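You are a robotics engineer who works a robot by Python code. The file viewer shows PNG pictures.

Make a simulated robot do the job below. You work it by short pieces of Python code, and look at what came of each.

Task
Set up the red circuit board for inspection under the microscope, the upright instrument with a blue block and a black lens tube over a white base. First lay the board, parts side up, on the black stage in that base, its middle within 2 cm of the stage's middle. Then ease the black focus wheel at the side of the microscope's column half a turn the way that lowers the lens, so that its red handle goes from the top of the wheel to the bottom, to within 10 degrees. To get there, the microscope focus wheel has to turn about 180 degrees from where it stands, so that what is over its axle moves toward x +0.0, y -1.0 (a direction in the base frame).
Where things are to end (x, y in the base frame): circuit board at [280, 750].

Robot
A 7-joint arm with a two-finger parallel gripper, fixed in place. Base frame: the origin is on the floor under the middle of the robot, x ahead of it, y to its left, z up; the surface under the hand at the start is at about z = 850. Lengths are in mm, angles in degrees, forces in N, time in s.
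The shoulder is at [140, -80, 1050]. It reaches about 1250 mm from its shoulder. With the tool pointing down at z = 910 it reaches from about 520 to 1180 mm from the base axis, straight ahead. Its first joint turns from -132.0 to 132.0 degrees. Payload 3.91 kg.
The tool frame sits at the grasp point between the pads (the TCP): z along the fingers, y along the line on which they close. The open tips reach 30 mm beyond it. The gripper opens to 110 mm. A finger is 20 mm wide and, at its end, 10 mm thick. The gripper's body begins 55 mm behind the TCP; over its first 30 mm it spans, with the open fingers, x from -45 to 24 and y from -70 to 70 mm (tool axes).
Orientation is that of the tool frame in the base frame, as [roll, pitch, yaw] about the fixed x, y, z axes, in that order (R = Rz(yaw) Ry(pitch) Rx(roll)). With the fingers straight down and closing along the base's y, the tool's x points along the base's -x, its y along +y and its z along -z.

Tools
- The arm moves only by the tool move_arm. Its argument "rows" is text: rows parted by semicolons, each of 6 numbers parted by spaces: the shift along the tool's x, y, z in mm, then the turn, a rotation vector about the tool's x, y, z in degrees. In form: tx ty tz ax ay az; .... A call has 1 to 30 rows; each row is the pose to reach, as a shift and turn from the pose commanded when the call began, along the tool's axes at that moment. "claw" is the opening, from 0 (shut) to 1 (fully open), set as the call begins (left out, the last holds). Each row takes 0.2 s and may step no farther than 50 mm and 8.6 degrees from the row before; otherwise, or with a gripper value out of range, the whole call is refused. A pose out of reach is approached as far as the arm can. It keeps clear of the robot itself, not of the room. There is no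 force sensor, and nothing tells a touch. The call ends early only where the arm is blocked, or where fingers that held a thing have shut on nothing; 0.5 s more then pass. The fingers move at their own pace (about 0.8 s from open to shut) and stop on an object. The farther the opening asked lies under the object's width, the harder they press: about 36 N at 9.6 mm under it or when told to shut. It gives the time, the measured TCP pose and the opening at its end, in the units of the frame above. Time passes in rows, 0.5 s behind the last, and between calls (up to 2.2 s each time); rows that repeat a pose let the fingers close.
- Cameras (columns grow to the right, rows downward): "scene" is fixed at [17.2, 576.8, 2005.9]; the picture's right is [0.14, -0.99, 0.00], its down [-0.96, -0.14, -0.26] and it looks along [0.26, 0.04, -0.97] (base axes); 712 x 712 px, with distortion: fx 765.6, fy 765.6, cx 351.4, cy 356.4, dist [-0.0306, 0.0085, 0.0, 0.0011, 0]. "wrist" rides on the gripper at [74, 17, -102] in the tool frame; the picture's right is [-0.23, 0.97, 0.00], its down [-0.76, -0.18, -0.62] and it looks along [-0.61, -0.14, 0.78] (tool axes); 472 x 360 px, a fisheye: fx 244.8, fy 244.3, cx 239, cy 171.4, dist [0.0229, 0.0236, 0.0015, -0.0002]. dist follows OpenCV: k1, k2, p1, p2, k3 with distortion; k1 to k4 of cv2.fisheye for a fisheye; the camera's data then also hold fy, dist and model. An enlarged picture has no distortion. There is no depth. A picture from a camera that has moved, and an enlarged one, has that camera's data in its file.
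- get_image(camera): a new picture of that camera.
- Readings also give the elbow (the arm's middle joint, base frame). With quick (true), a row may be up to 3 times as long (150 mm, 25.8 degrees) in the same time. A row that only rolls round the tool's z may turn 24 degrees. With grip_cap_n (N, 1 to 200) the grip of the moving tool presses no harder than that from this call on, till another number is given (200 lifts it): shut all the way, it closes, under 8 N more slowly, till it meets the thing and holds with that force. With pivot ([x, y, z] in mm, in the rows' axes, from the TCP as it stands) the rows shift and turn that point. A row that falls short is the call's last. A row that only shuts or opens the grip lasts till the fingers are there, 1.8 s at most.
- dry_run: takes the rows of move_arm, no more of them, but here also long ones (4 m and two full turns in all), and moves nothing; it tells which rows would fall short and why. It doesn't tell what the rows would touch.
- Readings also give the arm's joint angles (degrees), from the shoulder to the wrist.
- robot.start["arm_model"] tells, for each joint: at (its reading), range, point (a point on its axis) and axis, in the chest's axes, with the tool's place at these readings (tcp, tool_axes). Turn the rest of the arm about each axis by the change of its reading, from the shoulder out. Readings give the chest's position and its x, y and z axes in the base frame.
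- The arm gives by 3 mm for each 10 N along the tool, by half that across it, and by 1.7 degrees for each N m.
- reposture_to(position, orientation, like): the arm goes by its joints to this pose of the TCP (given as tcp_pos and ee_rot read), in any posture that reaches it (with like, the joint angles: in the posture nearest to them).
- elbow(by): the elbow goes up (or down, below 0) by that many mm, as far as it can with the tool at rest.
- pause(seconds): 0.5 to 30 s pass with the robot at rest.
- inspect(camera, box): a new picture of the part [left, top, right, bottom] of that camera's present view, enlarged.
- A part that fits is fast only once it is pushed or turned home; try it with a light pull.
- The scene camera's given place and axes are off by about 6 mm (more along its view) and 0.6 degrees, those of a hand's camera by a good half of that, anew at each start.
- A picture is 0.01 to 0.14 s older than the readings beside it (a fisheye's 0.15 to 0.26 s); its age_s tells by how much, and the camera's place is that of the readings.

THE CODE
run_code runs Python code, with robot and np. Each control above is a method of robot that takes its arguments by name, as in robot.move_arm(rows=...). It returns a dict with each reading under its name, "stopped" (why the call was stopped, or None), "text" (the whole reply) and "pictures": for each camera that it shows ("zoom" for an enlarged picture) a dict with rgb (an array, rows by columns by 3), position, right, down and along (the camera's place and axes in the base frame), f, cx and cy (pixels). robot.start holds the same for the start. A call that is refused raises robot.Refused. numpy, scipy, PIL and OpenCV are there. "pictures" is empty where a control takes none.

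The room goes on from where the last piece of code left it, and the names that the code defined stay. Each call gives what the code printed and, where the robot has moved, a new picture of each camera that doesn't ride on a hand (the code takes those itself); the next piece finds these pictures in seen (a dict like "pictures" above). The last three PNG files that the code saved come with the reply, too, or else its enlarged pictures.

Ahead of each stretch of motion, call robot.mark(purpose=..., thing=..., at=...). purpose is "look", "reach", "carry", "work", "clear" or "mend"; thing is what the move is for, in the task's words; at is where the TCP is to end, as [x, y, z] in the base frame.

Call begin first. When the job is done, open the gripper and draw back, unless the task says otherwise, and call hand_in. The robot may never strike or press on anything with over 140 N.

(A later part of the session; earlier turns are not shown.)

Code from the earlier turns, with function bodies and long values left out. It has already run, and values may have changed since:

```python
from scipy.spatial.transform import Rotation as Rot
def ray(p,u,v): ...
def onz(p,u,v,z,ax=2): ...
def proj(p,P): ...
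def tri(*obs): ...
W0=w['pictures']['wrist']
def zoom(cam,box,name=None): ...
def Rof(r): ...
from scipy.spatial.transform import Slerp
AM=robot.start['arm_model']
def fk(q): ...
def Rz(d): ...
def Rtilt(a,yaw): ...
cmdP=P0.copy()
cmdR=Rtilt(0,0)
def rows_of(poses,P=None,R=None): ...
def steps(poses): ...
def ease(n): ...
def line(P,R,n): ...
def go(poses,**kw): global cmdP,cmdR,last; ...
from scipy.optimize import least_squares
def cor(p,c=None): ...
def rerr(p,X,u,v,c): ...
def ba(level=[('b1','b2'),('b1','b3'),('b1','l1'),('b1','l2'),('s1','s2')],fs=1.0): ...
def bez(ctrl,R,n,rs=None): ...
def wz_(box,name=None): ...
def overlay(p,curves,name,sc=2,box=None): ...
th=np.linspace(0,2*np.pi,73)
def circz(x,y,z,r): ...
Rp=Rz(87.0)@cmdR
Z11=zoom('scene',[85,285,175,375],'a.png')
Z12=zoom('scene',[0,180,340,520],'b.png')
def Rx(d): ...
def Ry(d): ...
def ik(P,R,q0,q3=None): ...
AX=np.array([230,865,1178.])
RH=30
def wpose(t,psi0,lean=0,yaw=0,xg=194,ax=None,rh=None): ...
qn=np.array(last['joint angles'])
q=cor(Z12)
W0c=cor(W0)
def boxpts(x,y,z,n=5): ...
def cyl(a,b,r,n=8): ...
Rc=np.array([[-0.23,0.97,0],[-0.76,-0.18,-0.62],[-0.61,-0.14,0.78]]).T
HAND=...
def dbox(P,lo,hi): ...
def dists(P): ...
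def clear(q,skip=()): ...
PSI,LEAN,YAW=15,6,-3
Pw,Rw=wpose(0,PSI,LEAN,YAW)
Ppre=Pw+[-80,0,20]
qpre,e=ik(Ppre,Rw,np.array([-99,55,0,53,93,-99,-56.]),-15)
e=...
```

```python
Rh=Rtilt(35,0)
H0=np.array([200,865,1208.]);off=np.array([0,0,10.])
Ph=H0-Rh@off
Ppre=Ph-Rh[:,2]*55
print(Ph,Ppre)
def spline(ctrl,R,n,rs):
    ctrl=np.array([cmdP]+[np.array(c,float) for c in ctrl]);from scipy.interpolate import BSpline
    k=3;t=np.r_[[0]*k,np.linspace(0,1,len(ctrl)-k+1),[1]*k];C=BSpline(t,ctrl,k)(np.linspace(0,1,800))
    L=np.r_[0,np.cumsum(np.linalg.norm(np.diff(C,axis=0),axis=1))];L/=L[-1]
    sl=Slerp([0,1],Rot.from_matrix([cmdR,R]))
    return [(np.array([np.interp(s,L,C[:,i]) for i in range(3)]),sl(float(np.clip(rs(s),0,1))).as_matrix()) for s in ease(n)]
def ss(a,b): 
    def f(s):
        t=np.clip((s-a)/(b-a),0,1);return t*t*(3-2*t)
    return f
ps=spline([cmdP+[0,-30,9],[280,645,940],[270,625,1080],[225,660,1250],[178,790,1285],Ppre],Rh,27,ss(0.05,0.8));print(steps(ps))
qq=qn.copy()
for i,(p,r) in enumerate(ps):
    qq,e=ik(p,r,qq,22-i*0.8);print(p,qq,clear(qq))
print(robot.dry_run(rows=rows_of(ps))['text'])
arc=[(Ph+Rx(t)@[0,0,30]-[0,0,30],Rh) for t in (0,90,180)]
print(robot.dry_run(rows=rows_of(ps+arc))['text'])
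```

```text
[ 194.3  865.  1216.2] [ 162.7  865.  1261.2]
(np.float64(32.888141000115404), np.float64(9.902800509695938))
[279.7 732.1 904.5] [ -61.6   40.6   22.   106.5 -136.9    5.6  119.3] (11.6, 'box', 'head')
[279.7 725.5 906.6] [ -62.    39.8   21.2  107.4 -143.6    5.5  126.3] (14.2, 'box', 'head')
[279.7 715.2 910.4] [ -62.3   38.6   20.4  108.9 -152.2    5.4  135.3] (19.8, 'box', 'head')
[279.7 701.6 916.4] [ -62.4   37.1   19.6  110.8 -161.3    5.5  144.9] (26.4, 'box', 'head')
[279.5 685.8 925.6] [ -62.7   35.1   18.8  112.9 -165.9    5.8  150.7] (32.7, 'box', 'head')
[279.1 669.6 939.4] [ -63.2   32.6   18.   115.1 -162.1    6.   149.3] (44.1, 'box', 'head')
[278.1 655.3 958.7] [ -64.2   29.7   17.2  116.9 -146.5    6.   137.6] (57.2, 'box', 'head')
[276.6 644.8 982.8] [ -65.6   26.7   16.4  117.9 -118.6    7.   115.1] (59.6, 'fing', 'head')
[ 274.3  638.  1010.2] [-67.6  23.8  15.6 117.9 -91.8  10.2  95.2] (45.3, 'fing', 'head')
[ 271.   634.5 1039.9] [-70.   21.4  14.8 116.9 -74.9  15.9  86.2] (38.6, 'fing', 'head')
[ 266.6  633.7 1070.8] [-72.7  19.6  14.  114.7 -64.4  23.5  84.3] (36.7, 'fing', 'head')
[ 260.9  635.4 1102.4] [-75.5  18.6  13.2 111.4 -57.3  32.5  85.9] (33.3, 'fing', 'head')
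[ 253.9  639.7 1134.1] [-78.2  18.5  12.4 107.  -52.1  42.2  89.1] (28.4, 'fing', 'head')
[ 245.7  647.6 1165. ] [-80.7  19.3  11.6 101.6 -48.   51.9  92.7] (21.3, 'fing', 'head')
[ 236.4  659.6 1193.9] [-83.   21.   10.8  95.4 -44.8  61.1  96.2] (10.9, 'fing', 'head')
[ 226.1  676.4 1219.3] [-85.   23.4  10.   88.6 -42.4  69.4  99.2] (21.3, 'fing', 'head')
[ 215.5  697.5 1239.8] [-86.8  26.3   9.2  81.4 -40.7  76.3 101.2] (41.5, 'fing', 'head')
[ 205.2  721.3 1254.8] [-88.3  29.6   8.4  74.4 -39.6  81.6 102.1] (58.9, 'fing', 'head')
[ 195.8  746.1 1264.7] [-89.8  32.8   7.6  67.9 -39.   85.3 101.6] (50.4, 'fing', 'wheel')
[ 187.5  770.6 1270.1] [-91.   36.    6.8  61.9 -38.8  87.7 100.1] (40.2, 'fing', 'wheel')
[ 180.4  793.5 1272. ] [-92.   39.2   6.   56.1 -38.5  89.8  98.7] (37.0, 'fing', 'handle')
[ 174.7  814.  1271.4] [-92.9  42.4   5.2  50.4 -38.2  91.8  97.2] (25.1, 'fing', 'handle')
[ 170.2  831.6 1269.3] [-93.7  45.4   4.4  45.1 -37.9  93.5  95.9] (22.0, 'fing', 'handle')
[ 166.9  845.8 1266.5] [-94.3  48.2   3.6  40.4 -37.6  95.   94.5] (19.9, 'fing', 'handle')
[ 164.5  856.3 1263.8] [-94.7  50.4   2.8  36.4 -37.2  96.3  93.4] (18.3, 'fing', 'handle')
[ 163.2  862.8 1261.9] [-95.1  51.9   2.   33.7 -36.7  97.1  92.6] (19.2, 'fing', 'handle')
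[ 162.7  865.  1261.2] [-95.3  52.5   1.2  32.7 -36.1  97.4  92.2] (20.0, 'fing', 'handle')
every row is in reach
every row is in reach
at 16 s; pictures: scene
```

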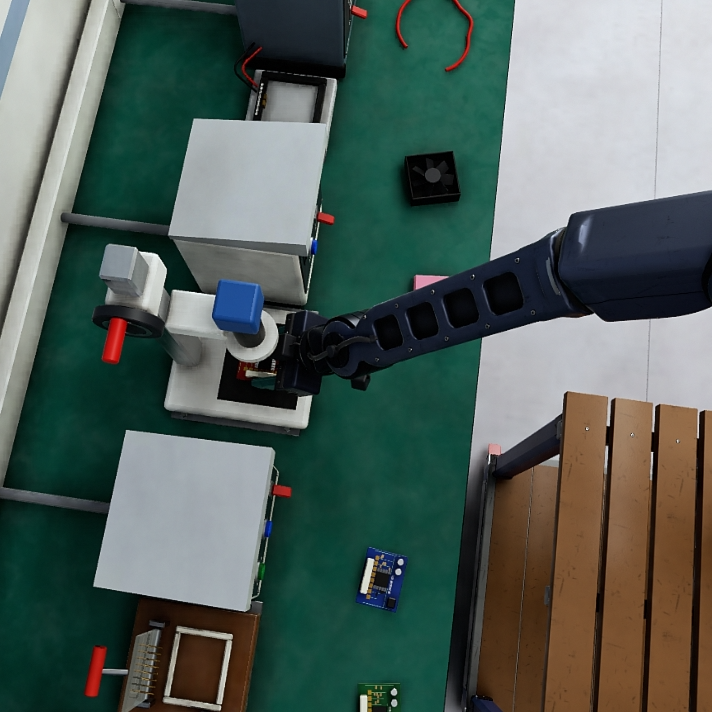

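```python
HAND['fing']=np.r_[boxpts((-10,10),(38,56),(-55,30)),boxpts((-10,10),(-56,-38),(-55,30))]
Rh=Rtilt(40,0)
Ph=H0-Rh@off
Ppre=Ph+[-55,0,45]
ps=spline([cmdP+[0,-32,9],[280,630,935],[262,595,1080],[205,635,1260],[155,780,1285],Ppre],Rh,27,ss(0.03,0.97));print(steps(ps))
qq=qn.copy()
for i,(p,r) in enumerate(ps):
    qq,e=ik(p,r,qq,22-i*0.8);print(p,qq,clear(qq))
print(robot.dry_run(rows=rows_of(ps))['text'])
```

```text
(np.float64(35.604079721981854), np.float64(7.961388000821793))
[279.7 731.9 904.5] [ -61.6   40.6   22.   106.5 -137.1    5.7  119.4] (11.6, 'box', 'head')
[279.7 724.7 906.6] [ -62.    39.8   21.2  107.5 -144.1    5.5  126.9] (14.9, 'box', 'head')
[279.7 713.3 910.1] [ -62.2   38.5   20.4  109.1 -153.3    5.6  136.5] (21.5, 'box', 'head')
[279.6 698.1 915.4] [ -62.4   36.9   19.6  111.3 -161.7    5.9  145.6] (29.5, 'box', 'head')
[279.3 680.1 923.5] [ -62.6   34.8   18.8  113.8 -166.3    6.5  151.4] (38.8, 'box', 'head')
[278.5 660.6 935.8] [ -63.    32.3   18.   116.4 -165.5    7.1  152.6] (53.5, 'box', 'head')
[276.9 642.  953.9] [ -63.8   29.2   17.2  118.8 -157.7    7.2  147.9] (71.0, 'box', 'head')
[274.2 627.1 978.1] [ -65.    25.8   16.4  120.5 -139.6    7.2  134.1] (77.7, 'fing', 'head')
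[ 270.4  616.6 1006.7] [ -66.7   22.3   15.6  121.3 -112.3    8.3  112.2] (67.1, 'fing', 'head')
[ 265.2  610.2 1038.2] [-69.   19.2  14.8 121.1 -87.9  11.7  94. ] (64.1, 'fing', 'head')
[ 258.7  607.6 1071.3] [-71.6  16.6  14.  119.8 -72.5  17.3  85.5] (63.2, 'fing', 'head')
[ 250.8  608.3 1105.2] [-74.6  14.8  13.2 117.4 -63.3  24.7  83.2] (59.3, 'fing', 'head')
[ 241.5  612.8 1139.1] [-77.7  13.9  12.4 113.9 -57.4  33.1  84.2] (53.5, 'fing', 'head')
[ 230.9  621.7 1171.9] [-80.8  14.1  11.6 109.2 -53.3  42.1  86.7] (46.7, 'fing', 'head')
[ 219.2  635.9 1202.1] [-83.7  15.5  10.8 103.4 -50.3  51.2  89.7] (41.2, 'fing', 'head')
[ 206.8  655.6 1227.9] [-86.3  18.   10.   96.6 -48.2  59.9  92.8] (49.8, 'fing', 'head')
[ 194.5  680.2 1247.6] [-88.6  21.4   9.2  89.2 -46.6  67.8  95.5] (67.9, 'fing', 'head')
[ 183.   707.5 1260.9] [-90.5  25.4   8.4  81.5 -45.4  74.6  97.8] (69.5, 'fing', 'wheel')
[ 172.8  735.4 1268.9] [-92.1  29.7   7.6  73.8 -44.5  80.4  99.2] (58.4, 'fing', 'wheel')
[ 164.   762.3 1272.6] [-93.4  34.    6.8  66.3 -43.9  85.2  99.9] (46.4, 'fing', 'handle')
[ 156.7  787.3 1273.2] [-94.5  38.1   6.   59.1 -43.4  89.1  99.9] (33.1, 'fing', 'handle')
[ 150.9  809.6 1271.7] [-95.3  42.    5.2  52.4 -43.   92.1  99.2] (31.8, 'fing', 'handle')
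[ 146.3  828.7 1269. ] [-96.   45.5   4.4  46.4 -42.7  94.4  98. ] (32.3, 'fing', 'handle')
[ 142.8  844.1 1266. ] [-96.6  48.5   3.6  41.1 -42.4  96.1  96.6] (33.1, 'fing', 'handle')
[ 140.5  855.5 1263.2] [-97.   50.9   2.8  36.8 -42.   97.4  95.2] (37.0, 'fing', 'handle')
[ 139.   862.6 1261.3] [-97.4  52.6   2.   33.8 -41.6  98.2  94.2] (40.8, 'fing', 'handle')
[ 138.6  865.  1260.7] [-97.6  53.2   1.2  32.7 -41.   98.5  93.7] (42.2, 'fing', 'handle')
every row is in reach
at 16 s; pictures: scene
```

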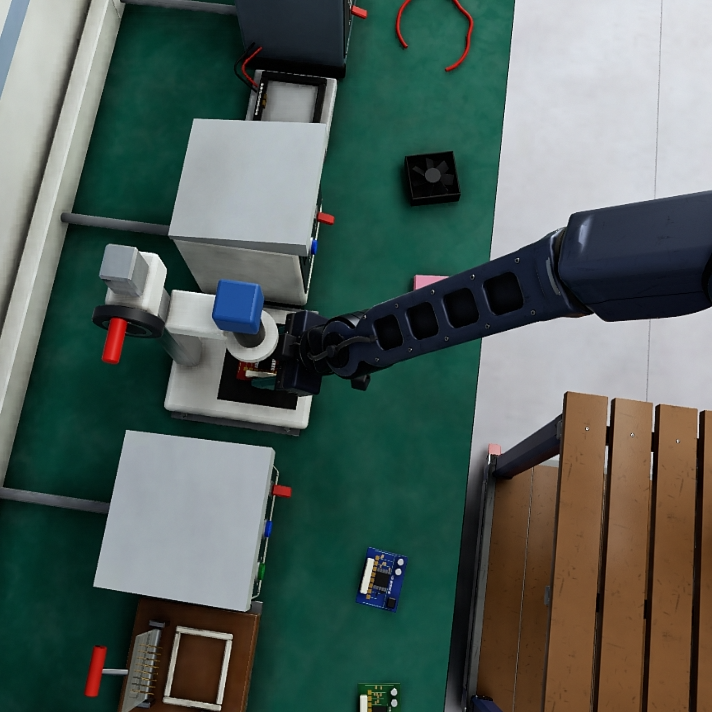

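```python
robot.mark(purpose='clear',thing='red circuit board',at=cmdP.tolist())
go([(cmdP,cmdR)],claw=0.72)
assert last['opening']>72
robot.mark(purpose='reach',thing='red handle of the focus wheel',at=Ph.tolist())
go(ps)
W7=wz_(None,'a.png')
c=proj(cor(W7),[215,865,1190])[0];print(c)
W7z=wz_([int(c[0]-65),max(0,int(c[1]-65)),int(c[0]+65),max(0,int(c[1]-65))+130],'b.png')
Z13=zoom('scene',[60,230,340,510],'c.png')
```

```text
clock: 16.8
tcp_pos: [280.1, 733.2, 906.8]
ee_rot: [179.9, 40.0, -90.2]
opening: 78.3
joint angles: [-61.4, 40.7, 22.2, 106.2, -135.5, 5.6, 118.0]
elbow: [309.3, 264.2, 1435.2]
joints allow a turn about the tool's z of: [140.0, -320.0]
chest position: [139.4, -0.2, 1048.9]
chest axes: [[1.0, 0.0, -0.0001], [0.0, 1.0, 0.0001], [0.0001, -0.0001, 1.0]]
stopped None cmd [279.7 734.4 903.8] err [ 0.4 -1.2  3. ] rot err [0.01, 0.28, -0.09]
clock: 22.9
tcp_pos: [138.4, 866.2, 1261.0]
ee_rot: [-179.6, 39.8, -179.8]
opening: 79.0
joint angles: [-94.6, 53.9, 12.2, 32.0, -49.7, 100.9, 95.3]
elbow: [95.2, 379.4, 1334.8]
joints allow a turn about the tool's z of: [80.0, -270.0]
chest position: [139.4, -0.0, 1048.9]
chest axes: [[1.0, 0.0, 0.0], [0.0, 1.0, -0.0001], [0.0, 0.0001, 1.0]]
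stopped None cmd [ 138.6  865.  1260.7] err [-0.2  1.2  0.3] rot err [-0.31, 0.2, -0.06]
[243.7 109.1]
at 23 s; pictures: scene, a.png, b.png, c.png
```

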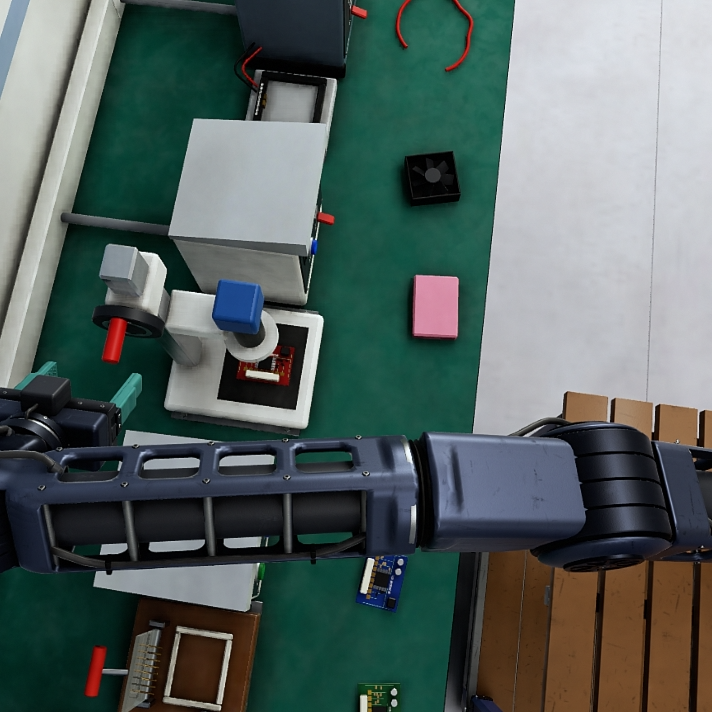

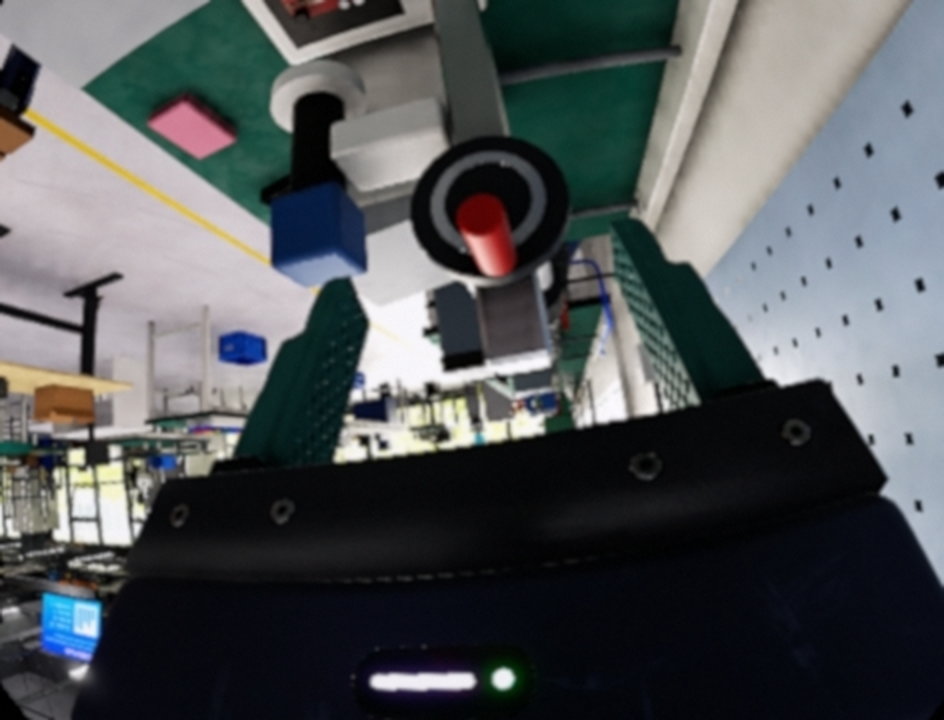

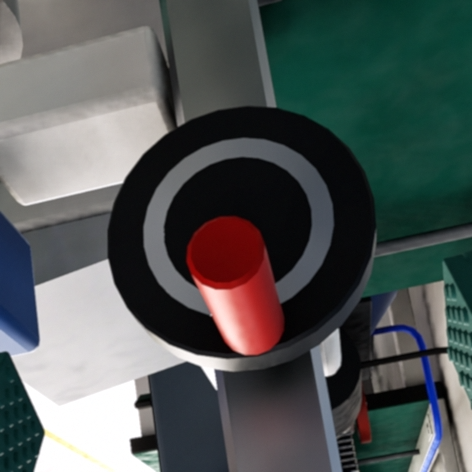

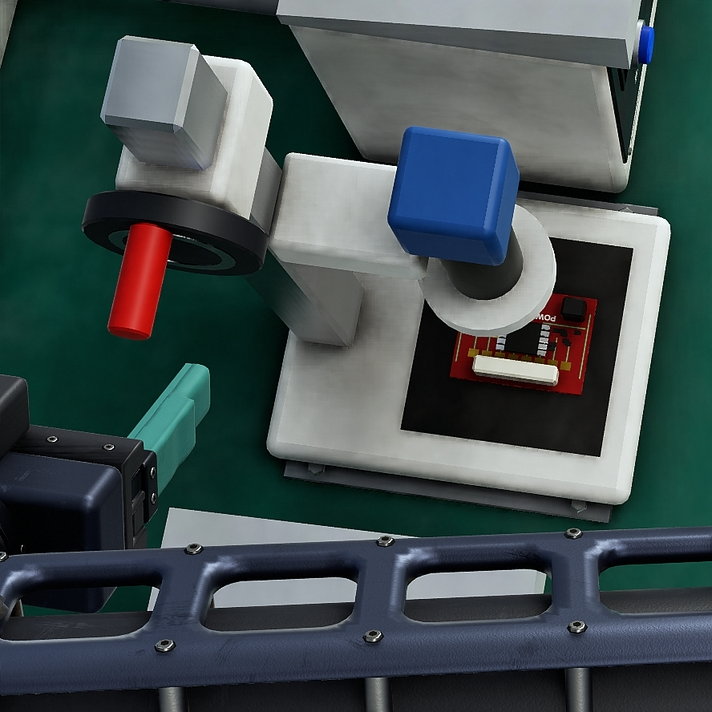

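```python
q=cor(Z13)
bc=np.array([onz(q,*uv,877) for uv in [(449,378),(582,394),(598,298)]]);sc=np.array([onz(q,*uv,875) for uv in [(401,430),(600,457),(632,248)]])
print('board',(bc[0]+bc[2])/2,'stage',(sc[0]+sc[2])/2)
def circx(x,y,z,r): return np.stack([x+0*th,y+r*np.cos(th),z+r*np.sin(th)],1)
from scipy.ndimage import map_coordinates,gaussian_filter
def edges(p,c,r0,r1,angs,sign=-1,ch=None):
    g=gaussian_filter(p['rgb'].astype(float).mean(2) if ch is None else p['rgb'][...,ch].astype(float),0.8);out=[]
    for a in np.radians(angs):
        r=np.arange(r0,r1,0.25);v=map_coordinates(g,[c[1]+r*np.sin(a),c[0]+r*np.cos(a)],order=3);i=np.argmax(sign*np.gradient(v))
        out.append((c[0]+r[i]*np.cos(a),c[1]+r[i]*np.sin(a)))
    return out
ringW=edges(W7z,(238,226),80,104,np.arange(125,410,15))
ringS=[(u/2,v/2) for u,v in [(271,603),(291,634),(345,676),(700,787),(800,804),(890,808),(1000,799),(1061,763),(1025,711),(900,640),(750,595),(340,555)]]
def fitc(obsl,x0):
    def f(x):
        return [np.linalg.norm(onz(cor(p),u,v,x[0],0)[1:]-x[1:3])*w-x[3]*w for p,pts,w in obsl for u,v in pts]
    s=least_squares(f,x0);return s.x,np.abs(s.fun).max()
wc,e=fitc([(W7z,ringW,1),(Z11,ringS,0.4)],[230,865,1178,27]);print(wc,e)
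ht=tri((cor(W7z),226,249),(cor(Z11),398/2,1213/2));print(ht)
h=ht[0]
cv=[(circx(*wc),(255,255,0)),(circx(wc[0]+2,*wc[1:3],40),(0,255,0)),(circx(h[0]+1.3,h[1],h[2],9),(0,255,255)),(circx(wc[0]-2,h[1],h[2],9),(0,255,255))]
overlay(W7z,cv,'a.png',3,[90,90,390,390]);overlay(Z11,cv,'b.png',1)
P7,R7=W7['T'];print(proj(cor(Z13),P7+R7@[-10,-39.5,30]),fk(last['joint angles'])[0])
```

```text
board [280.8 746.8 877. ] stage [280.8 750.7 875. ]
[ 229.4  865.4 1173.2   28.2] 1.0362179288487727
(array([ 181.5,  865.9, 1204.3]), [0.1, 0.1])
[[185.8 362.3]] [ 137.3  865.6 1259.7]
at 23 s; pictures: a.png, b.png
```

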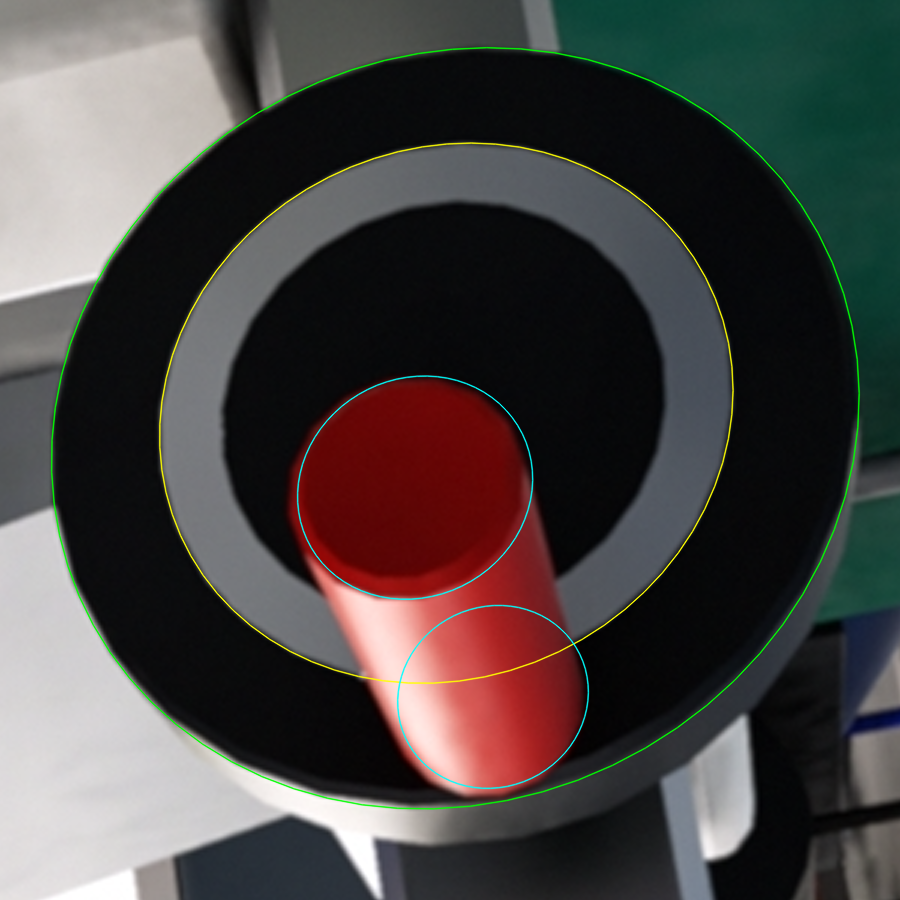

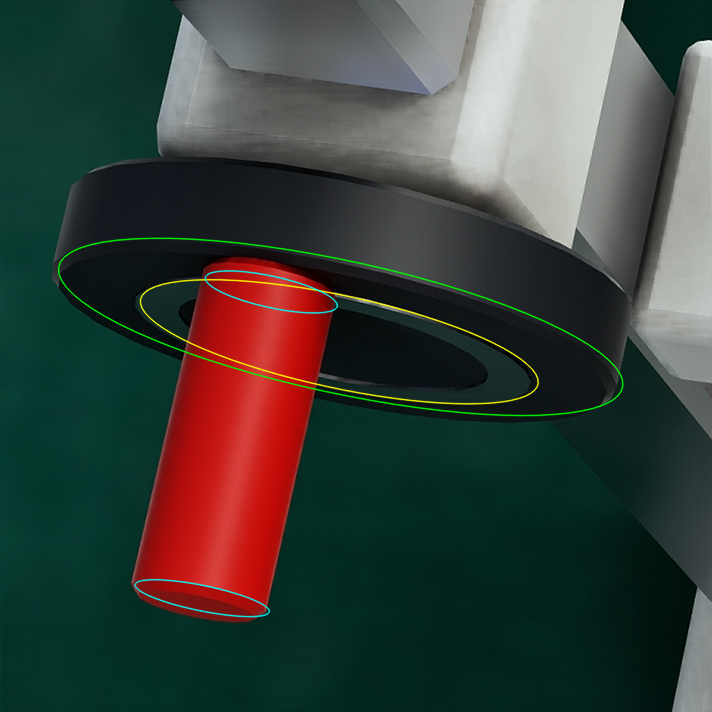

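```python
AX=np.array([229.4,865.3,1173.2]);RH=31.0
off=np.array([0,0,12.]);H0=np.array([201.5,865.3,1204.2]);Ph=H0-Rh@off
robot.mark(purpose='reach',thing='red handle of the focus wheel',at=Ph.tolist())
go(line(Ph,Rh,7),claw=0.4)
go([(cmdP,cmdR)],claw=0,grip_cap_n=18)
W8=wz_([170,60,330,220],'a.png');W8h=wz_([215,125,275,185],'b.png')
```

```text
clock: 24.7
tcp_pos: [193.9, 866.2, 1214.0]
ee_rot: [179.9, 40.1, 179.8]
opening: 44.2
joint angles: [-90.4, 51.3, 11.9, 42.4, -48.8, 93.0, 98.6]
elbow: [127.6, 367.8, 1353.8]
joints allow a turn about the tool's z of: [80.0, -270.0]
chest position: [139.4, -0.0, 1048.9]
chest axes: [[1.0, 0.0, 0.0], [0.0, 1.0, -0.0001], [0.0, 0.0001, 1.0]]
stopped None cmd [ 193.8  865.3 1213.4] err [0.1 0.9 0.6] rot err [0.08, -0.1, -0.14]
clock: 26.6
tcp_pos: [194.3, 865.2, 1214.1]
ee_rot: [-180.0, 40.0, -180.0]
opening: 17.8
joint angles: [-90.4, 51.2, 11.9, 42.7, -48.8, 92.9, 98.5]
elbow: [127.5, 369.7, 1357.3]
joints allow a turn about the tool's z of: [80.0, -270.0]
chest position: [139.4, -0.1, 1048.9]
chest axes: [[1.0, 0.0, 0.0], [0.0, 1.0, 0.0], [0.0, 0.0, 1.0]]
stopped None cmd [ 193.8  865.3 1213.4] err [ 0.5 -0.1  0.7] rot err [-0.0, 0.0, 0.0]
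at 27 s; pictures: scene, a.png, b.png
```

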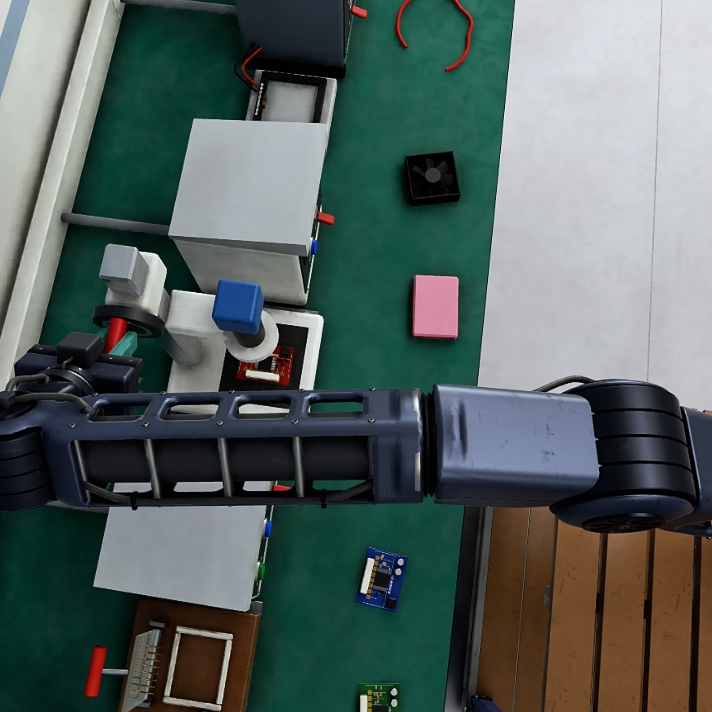

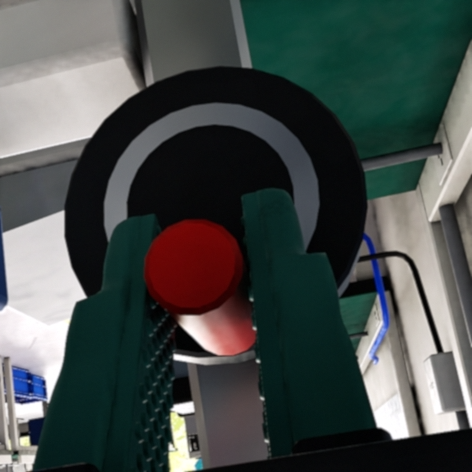

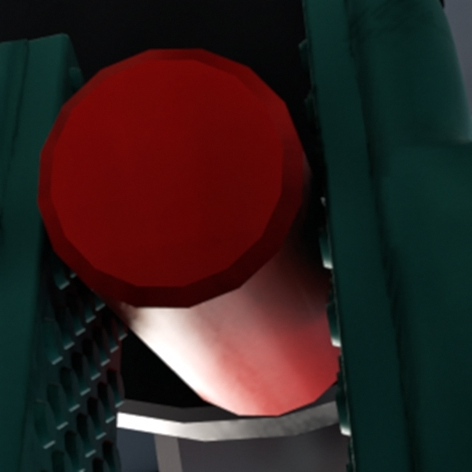

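```python
def hp(t): return Ph+Rx(t)@[0,0,RH]-[0,0,RH]
robot.mark(purpose='work',thing='microscope focus wheel',at=hp(180).tolist())
go([(hp(56*s),Rh) for s in ease(10)])
W9=wz_([170,60,330,220],'a.png');W9h=wz_([215,125,275,185],'b.png')
```

```text
clock: 29.0
tcp_pos: [192.5, 840.3, 1200.5]
ee_rot: [179.8, 40.0, 179.9]
opening: 17.7
joint angles: [-89.6, 47.0, 12.0, 52.2, -48.2, 89.2, 102.4]
elbow: [131.3, 342.1, 1385.4]
joints allow a turn about the tool's z of: [70.0, -280.0]
chest position: [139.4, -0.0, 1048.9]
chest axes: [[1.0, 0.0, 0.0], [0.0, 1.0, 0.0], [0.0, 0.0, 1.0]]
stopped None cmd [ 193.8  839.6 1199.7] err [-1.3  0.7  0.8] rot err [0.15, -0.0, 0.03]
at 29 s; pictures: scene, a.png, b.png
```

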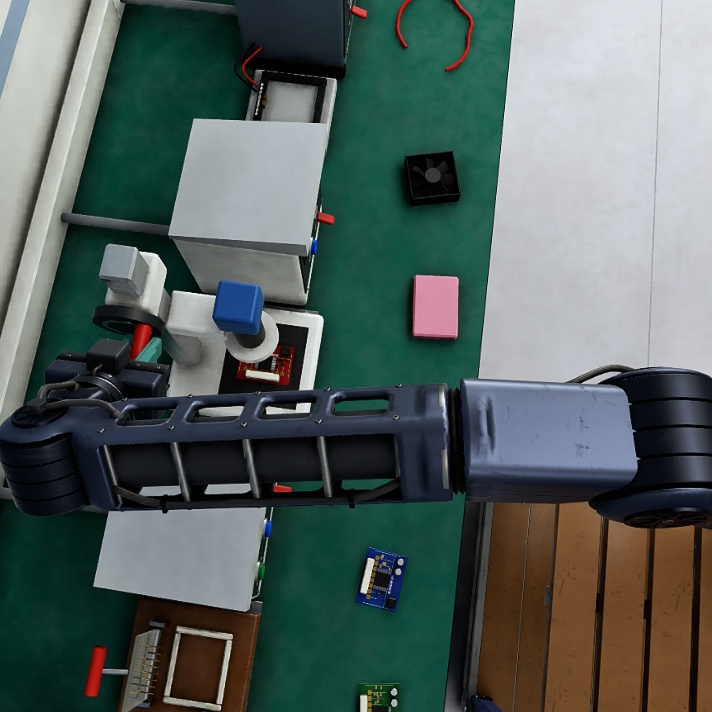

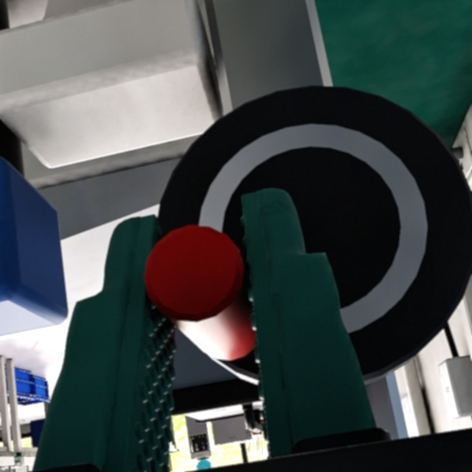

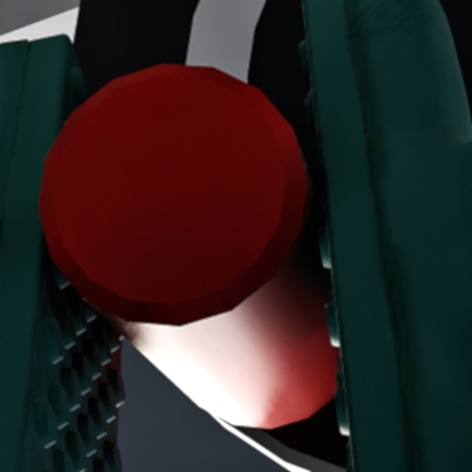

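```python
def ringfit(p,c,r0,r1,angs):
    pts=np.array([onz(cor(p),u,v,229.4,0)[1:] for u,v in edges(p,c,r0,r1,angs)])
    s=least_squares(lambda x:np.linalg.norm(pts-x[:2],axis=1)-x[2],[865,1173,28],loss='soft_l1',f_scale=0.3);return s.x,pts
def tipfit(p,c,r0=115,r1=150,angs=np.arange(150,370,1.5)):
    pts=np.array([onz(cor(p),u,v,182.8,0)[1:] for u,v in edges(p,c,r0,r1,angs,ch=0)])
    s=least_squares(lambda x:np.linalg.norm(pts-x[:2],axis=1)-x[2],[*pts.mean(0),9],loss='soft_l1',f_scale=0.1);return s.x,pts
def phase(x,pts,ns):
    d=pts-x[:2];a=np.arctan2(-d[:,0],d[:,1]);r=np.clip(np.linalg.norm(d,axis=1)-x[2],-.3,.3)
    return [(n,round(abs((r*np.exp(1j*n*a)).mean()),3),round(np.degrees(np.angle((r*np.exp(1j*n*a)).mean()))/n,1)) for n in ns]
for p,ph,c,ch,an in ((W8,W8h,(212,212),(172,180),np.arange(185,335,1.5)),(W9,W9h,(314,230),(174,196),np.arange(190,420,1.5))):
    a,pa=ringfit(p,c,98,125,an);b,pb=tipfit(ph,ch)
    d=b[:2]-a[:2];print(a,b,np.linalg.norm(d),np.degrees(np.arctan2(-d[0],d[1])),phase(b,pb,(14,16,18,20)))
```

```text
[ 865.5 1173.8   28.1] [ 865.4 1204.9    8.9] 31.17900530257259 0.11004196511978633 [(14, np.float64(0.012), np.float64(-8.5)), (16, np.float64(0.034), np.float64(1.3)), (18, np.float64(0.009), np.float64(-5.0)), (20, np.float64(0.007), np.float64(5.7))]
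[ 864.1 1174.1   28.2] [ 840.2 1194.2    9. ] 31.296774212286888 49.89919671273266 [(14, np.float64(0.017), np.float64(-9.9)), (16, np.float64(0.03), np.float64(4.4)), (18, np.float64(0.002), np.float64(-1.1)), (20, np.float64(0.007), np.float64(6.4))]
at 29 s; pictures: none, as the robot has not moved
```

```python
from scipy.optimize import minimize
def sim(path,mu=1.0,N=18,tau=80,r=9,ky=6.0,kz=4.2):
    t=0;sg=0;out=[];Fy=0
    for yc,zc in path:
        N1=max(N+Fy/2,0);N2=max(N-Fy/2,0)
        def E(x):
            dt=x[0]/31;return ky/2*(-31*np.sin(t+dt)-yc)**2+kz/2*(31*np.cos(t+dt)-sg-x[1]-zc)**2+mu*N1*np.hypot(x[1]-r*dt,1e-3)+mu*N2*np.hypot(x[1]+r*dt,1e-3)+tau*np.hypot(dt,1e-4)
        x=minimize(E,[0.2,0.05],method='Nelder-Mead').x;t+=x[0]/31;sg+=x[1]
        Fy=ky*(yc+31*np.sin(t));out.append((np.degrees(t),sg,Fy,kz*(zc+sg-31*np.cos(t))))
    return np.array(out)
def yz(t,S):
    s=np.interp(t,[56,125,185],[0,S,S*0.5]);return (-31*np.sin(np.radians(t)),31*np.cos(np.radians(t))-s)
T=np.arange(2,185,2)
for r,tau in ((9,80),(0,350)):
  for S in (0,5,8):
    o=sim([yz(t,S) for t in T],r=r,tau=tau);print(r,S,'at56',o[27],'maxF',np.hypot(o[:,2],o[:,3]).max().round(1),'max shift',o[:,1].max().round(1),'end',o[-1])
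```

```text
9 0 at56 [51.2 -0.1 -9.3 -9.3] maxF 62.6 max shift 13.9 end [182.    6.3   6.6  26.8]
9 5 at56 [51.2 -0.1 -9.3 -9.3] maxF 52.2 max shift 15.0 end [182.4   9.4   5.3  29.2]
9 8 at56 [51.2 -0.1 -9.3 -9.3] maxF 45.7 max shift 15.5 end [182.1  10.7   6.   28. ]
0 0 at56 [51.7  0.  -8.2 -7.9] maxF 11.6 max shift 0.0 end [180.5   0.   11.3   0.4]
0 5 at56 [51.7  0.  -8.2 -7.9] maxF 18.1 max shift 0.0 end [180.5   0.   11.4 -10.2]
0 8 at56 [51.7  0.  -8.2 -7.9] maxF 26.7 max shift 0.0 end [180.5   0.   11.4 -16.6]
at 29 s; pictures: none, as the robot has not moved
```

```python
def yz(t,S):
    s=np.interp(t,[56,56+S/9*57.3*0.85,185],[0,S,S]);return (-31*np.sin(np.radians(t)),31*np.cos(np.radians(t))-s)
for r,tau in ((9,40),(9,150),(0,350)):
  for N in (10,):
   for S in (8,12,15):
    o=sim([yz(t,S) for t in T],r=r,tau=tau,N=N);print(r,tau,N,S,'maxF',np.hypot(o[:,2],o[:,3]).max().round(1),'max shift',o[:,1].max().round(1),'end',o[-1])
qq=np.array(last['joint angles'])
for t in (90,135,182):
    y,z=yz(t,12);qq,e=ik(Ph+[0,y,z-31],Rh,qq,12);print(t,qq,clear(qq,skip=('handle',('fing','wheel'),('fing','col'))))
```

```text
9 40 10 8 maxF 29.3 max shift 14.7 end [181.9   9.6   6.8   7. ]
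9 40 10 12 maxF 19.0 max shift 16.0 end [181.9  13.6   6.9   7.1]
9 40 10 15 maxF 13.5 max shift 17.6 end [181.9  16.6   6.9   7.1]
9 150 10 8 maxF 34.1 max shift 15.3 end [180.8  10.6  10.2  11.3]
9 150 10 12 maxF 24.3 max shift 16.9 end [180.8  14.5  10.5  10.9]
9 150 10 15 maxF 18.5 max shift 18.4 end [180.8  17.5  10.5  10.9]
0 350 10 8 maxF 22.5 max shift 3.6 end [180.5   3.6  11.4 -18.2]
0 350 10 12 maxF 23.6 max shift 7.6 end [180.5   7.6  11.4 -18.2]
0 350 10 15 maxF 23.6 max shift 10.6 end [180.5  10.6  11.4 -18.2]
90 [-89.2  46.4  12.   55.9 -48.3  87.  104.5] (29.3, 'fing', 'head')
135 [-89.2  48.3  12.   55.7 -48.7  85.9 105.6] (29.3, 'fing', 'head')
182 [-89.7  52.   12.   49.7 -49.1  87.3 103.9] (29.3, 'fing', 'head')
at 29 s; pictures: none, as the robot has not moved
```

```python
def hp2(t,S=12):
    y,z=yz(t,S);return Ph+[0,y,z-31]
robot.mark(purpose='work',thing='microscope focus wheel',at=hp2(182).tolist())
go([(hp2(56+126*s),Rh) for s in ease(22)],grip_cap_n=10)
W10=wz_([160,90,360,290],'a.png');W10h=wz_([215,140,295,220],'b.png');W10f=wz_(None,'c.png')
```

```text
clock: 33.6
tcp_pos: [192.3, 866.5, 1139.3]
ee_rot: [179.7, 40.0, 179.8]
opening: 17.8
joint angles: [-89.6, 51.9, 12.3, 50.0, -49.3, 87.2, 104.3]
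elbow: [133.7, 370.7, 1349.7]
joints allow a turn about the tool's z of: [70.0, -280.0]
chest position: [139.4, -0.1, 1048.9]
chest axes: [[1.0, 0.0, 0.0], [0.0, 1.0, 0.0], [0.0, 0.0, 1.0]]
stopped None cmd [ 193.8  866.4 1139.4] err [-1.5  0.1 -0.1] rot err [0.23, -0.0, -0.01]
at 34 s; pictures: scene, a.png, b.png, c.png
```

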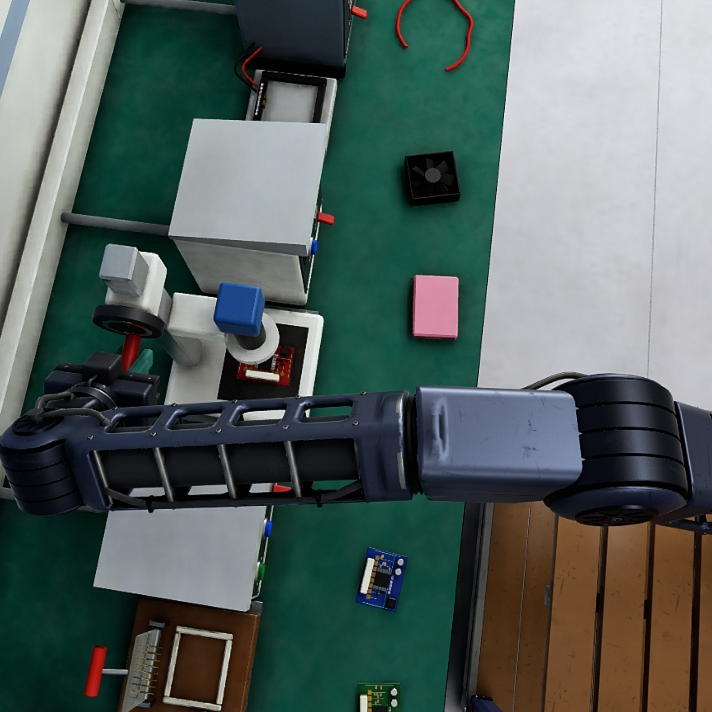

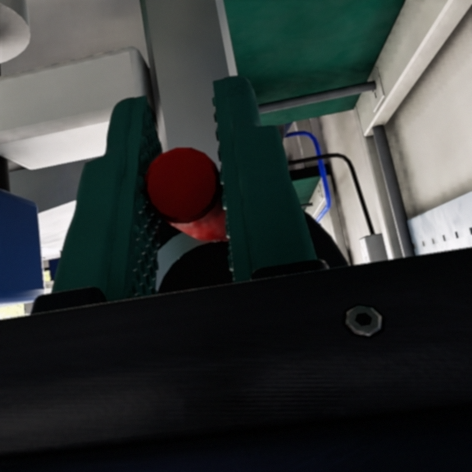

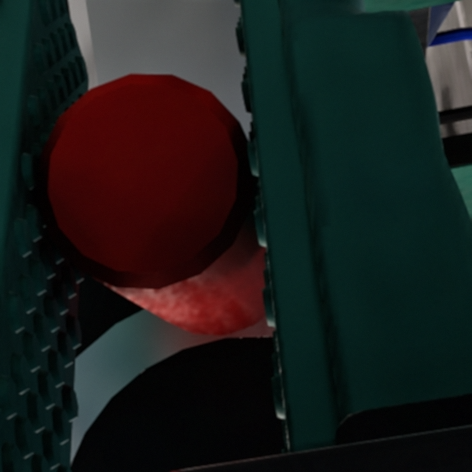

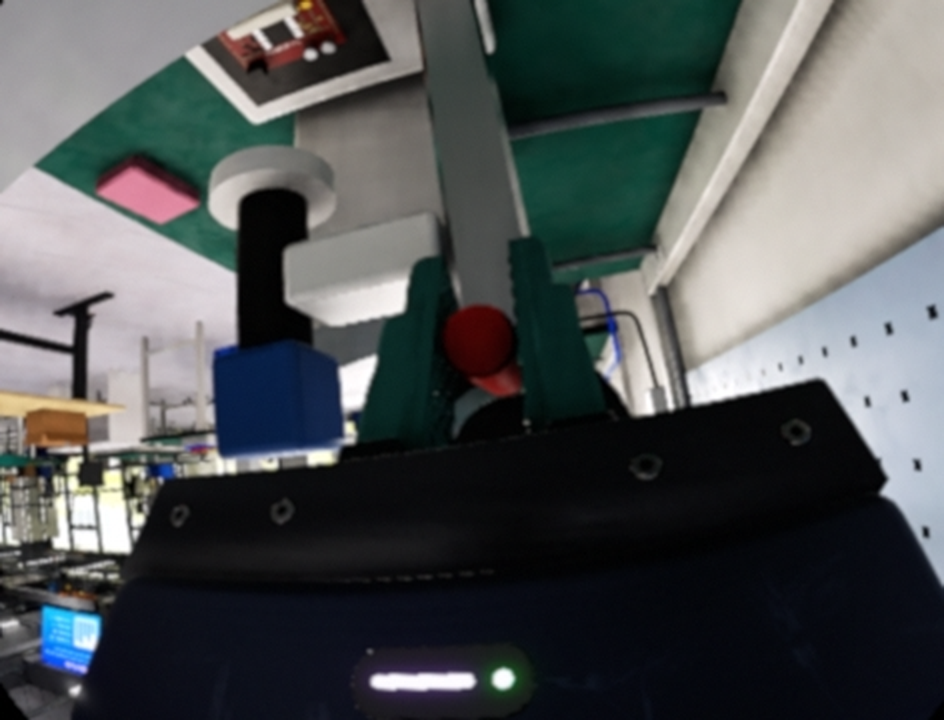

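```python
Z14=zoom('scene',[85,285,175,375])
tip=onz(cor(W10h),143,175,181.5,0);print('tip',tip)
pts=np.array([onz(cor(W10h),u,v,229.4,0)[1:] for u,v in [(74,468),(92,418),(132,375),(183,347),(240,337),(272,338)]])
s=least_squares(lambda x:np.linalg.norm(pts-x,axis=1)-21.8,[865,1173]);print(s.x,s.fun)
d=tip[1:]-s.x;print(np.degrees(np.arctan2(-d[0],d[1]))%360)
Zb=dict(Z14);Zb['rgb']=(255*(Z14['rgb']/255.)**0.6).astype(np.uint8)
cv=[(circx(*wc),(255,255,0))]+[(circx(x,865.9,1142,9),(0,255,255)) for x in (227.5,210,195)]
overlay(Zb,cv,'a.png',1)
```

```text
tip [ 181.5  866.9 1142.1]
[ 865.8 1173.3] [-0.5  0.3  0.3  0.2 -0.1 -0.2]
181.9452576790705
at 34 s; pictures: a.png
```

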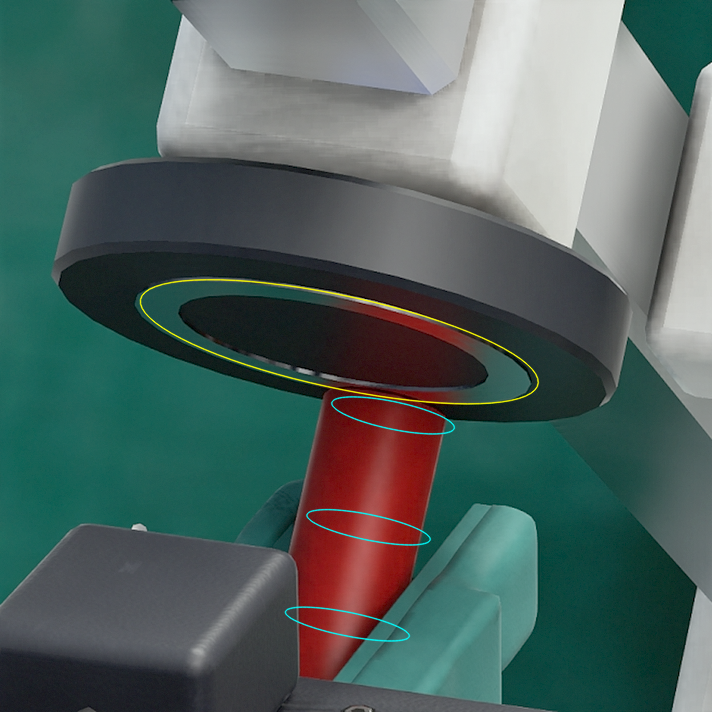

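```python
Pe=np.array([100,830,1265.])
ps=bez([cmdP-Rh[:,2]*100,Pe],Rh,10);print(steps(ps),robot.dry_run(rows=rows_of(ps))['text'])
robot.mark(purpose='clear',thing='microscope focus wheel',at=Pe.tolist())
go([(cmdP,cmdR)],claw=1)
go(ps)
W11=wz_(None)
c=proj(cor(W11),[215,865,1165])[0]
W11z=wz_([int(c[0]-60),max(0,int(c[1]-60)),int(c[0]+60),max(0,int(c[1]-60))+120],'b.png')
Z15=zoom('scene',[60,230,340,510],'c.png')
```

```text
(np.float64(24.57177636591511), np.float64(1.9823024393276703e-15)) every row is in reach
clock: 35.0
tcp_pos: [193.8, 865.8, 1140.7]
ee_rot: [179.7, 40.0, 179.8]
opening: 109.5
joint angles: [-89.6, 51.9, 12.3, 49.8, -49.3, 87.3, 104.1]
elbow: [133.9, 373.7, 1349.0]
joints allow a turn about the tool's z of: [70.0, -280.0]
chest position: [139.4, -0.0, 1048.9]
chest axes: [[1.0, 0.0, 0.0], [0.0, 1.0, -0.0001], [0.0, 0.0001, 1.0]]
stopped None cmd [ 193.8  866.4 1139.4] err [ 0.  -0.6  1.3] rot err [0.23, -0.0, -0.01]
clock: 37.6
tcp_pos: [99.8, 830.2, 1265.5]
ee_rot: [179.7, 40.0, 179.8]
opening: 109.5
joint angles: [-96.1, 47.3, 12.0, 44.0, -47.8, 98.5, 101.7]
elbow: [88.3, 346.9, 1382.5]
joints allow a turn about the tool's z of: [70.0, -280.0]
chest position: [139.4, -0.0, 1048.9]
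chest axes: [[1.0, 0.0, 0.0], [0.0, 1.0, -0.0001], [0.0, 0.0001, 1.0]]
stopped None cmd [ 100.  830. 1265.] err [-0.2  0.2  0.5] rot err [0.23, -0.0, -0.01]
at 38 s; pictures: scene, b.png, c.png
```

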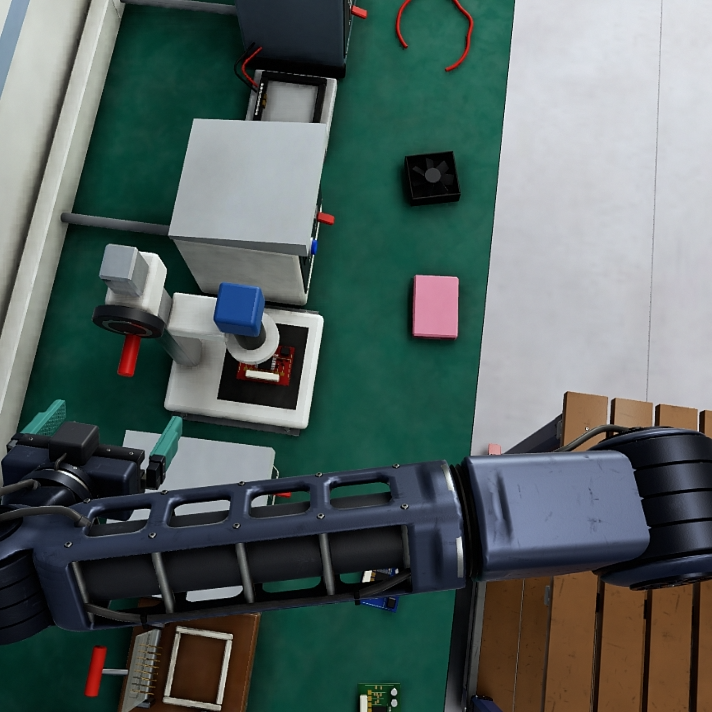

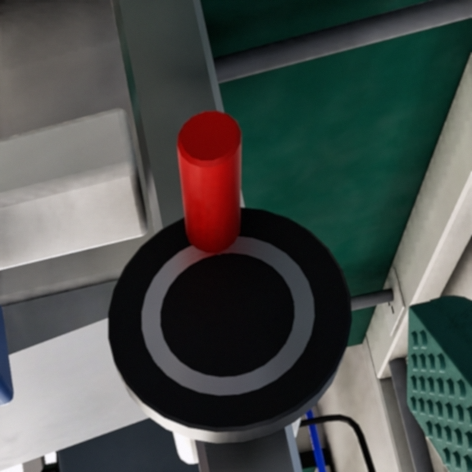

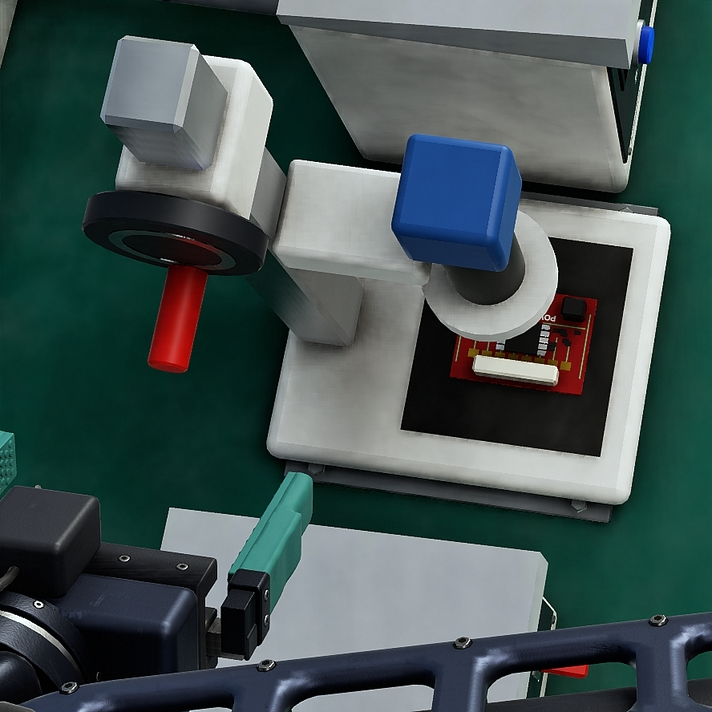

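```python
a,_=ringfit(W11z,(228,315),72,95,np.arange(-70,235,3))
tip=onz(cor(W11z),210,135,181.5,0);d=tip[1:]-a[:2];print(a,tip,np.linalg.norm(d),np.degrees(np.arctan2(-d[0],d[1]))%360)
print(tri((cor(W11z),210,135),(cor(Z15),168,366)))
b0=onz(cor(Z13),452,131,1175);print('lens drop',b0-onz(cor(Z15),456,139,b0[0],0))
```

```text
[ 865.4 1174.2   28.1] [ 181.5  867.3 1143.3] 30.92475271416054 183.43023811318494
(array([ 182.7,  867.3, 1142.4]), [0.1, 0.1])
lens drop [ 0.   0.4 10.4]
at 38 s; pictures: none, as the robot has not moved
```

Request:
hand_in()

```text
Handed in.
```

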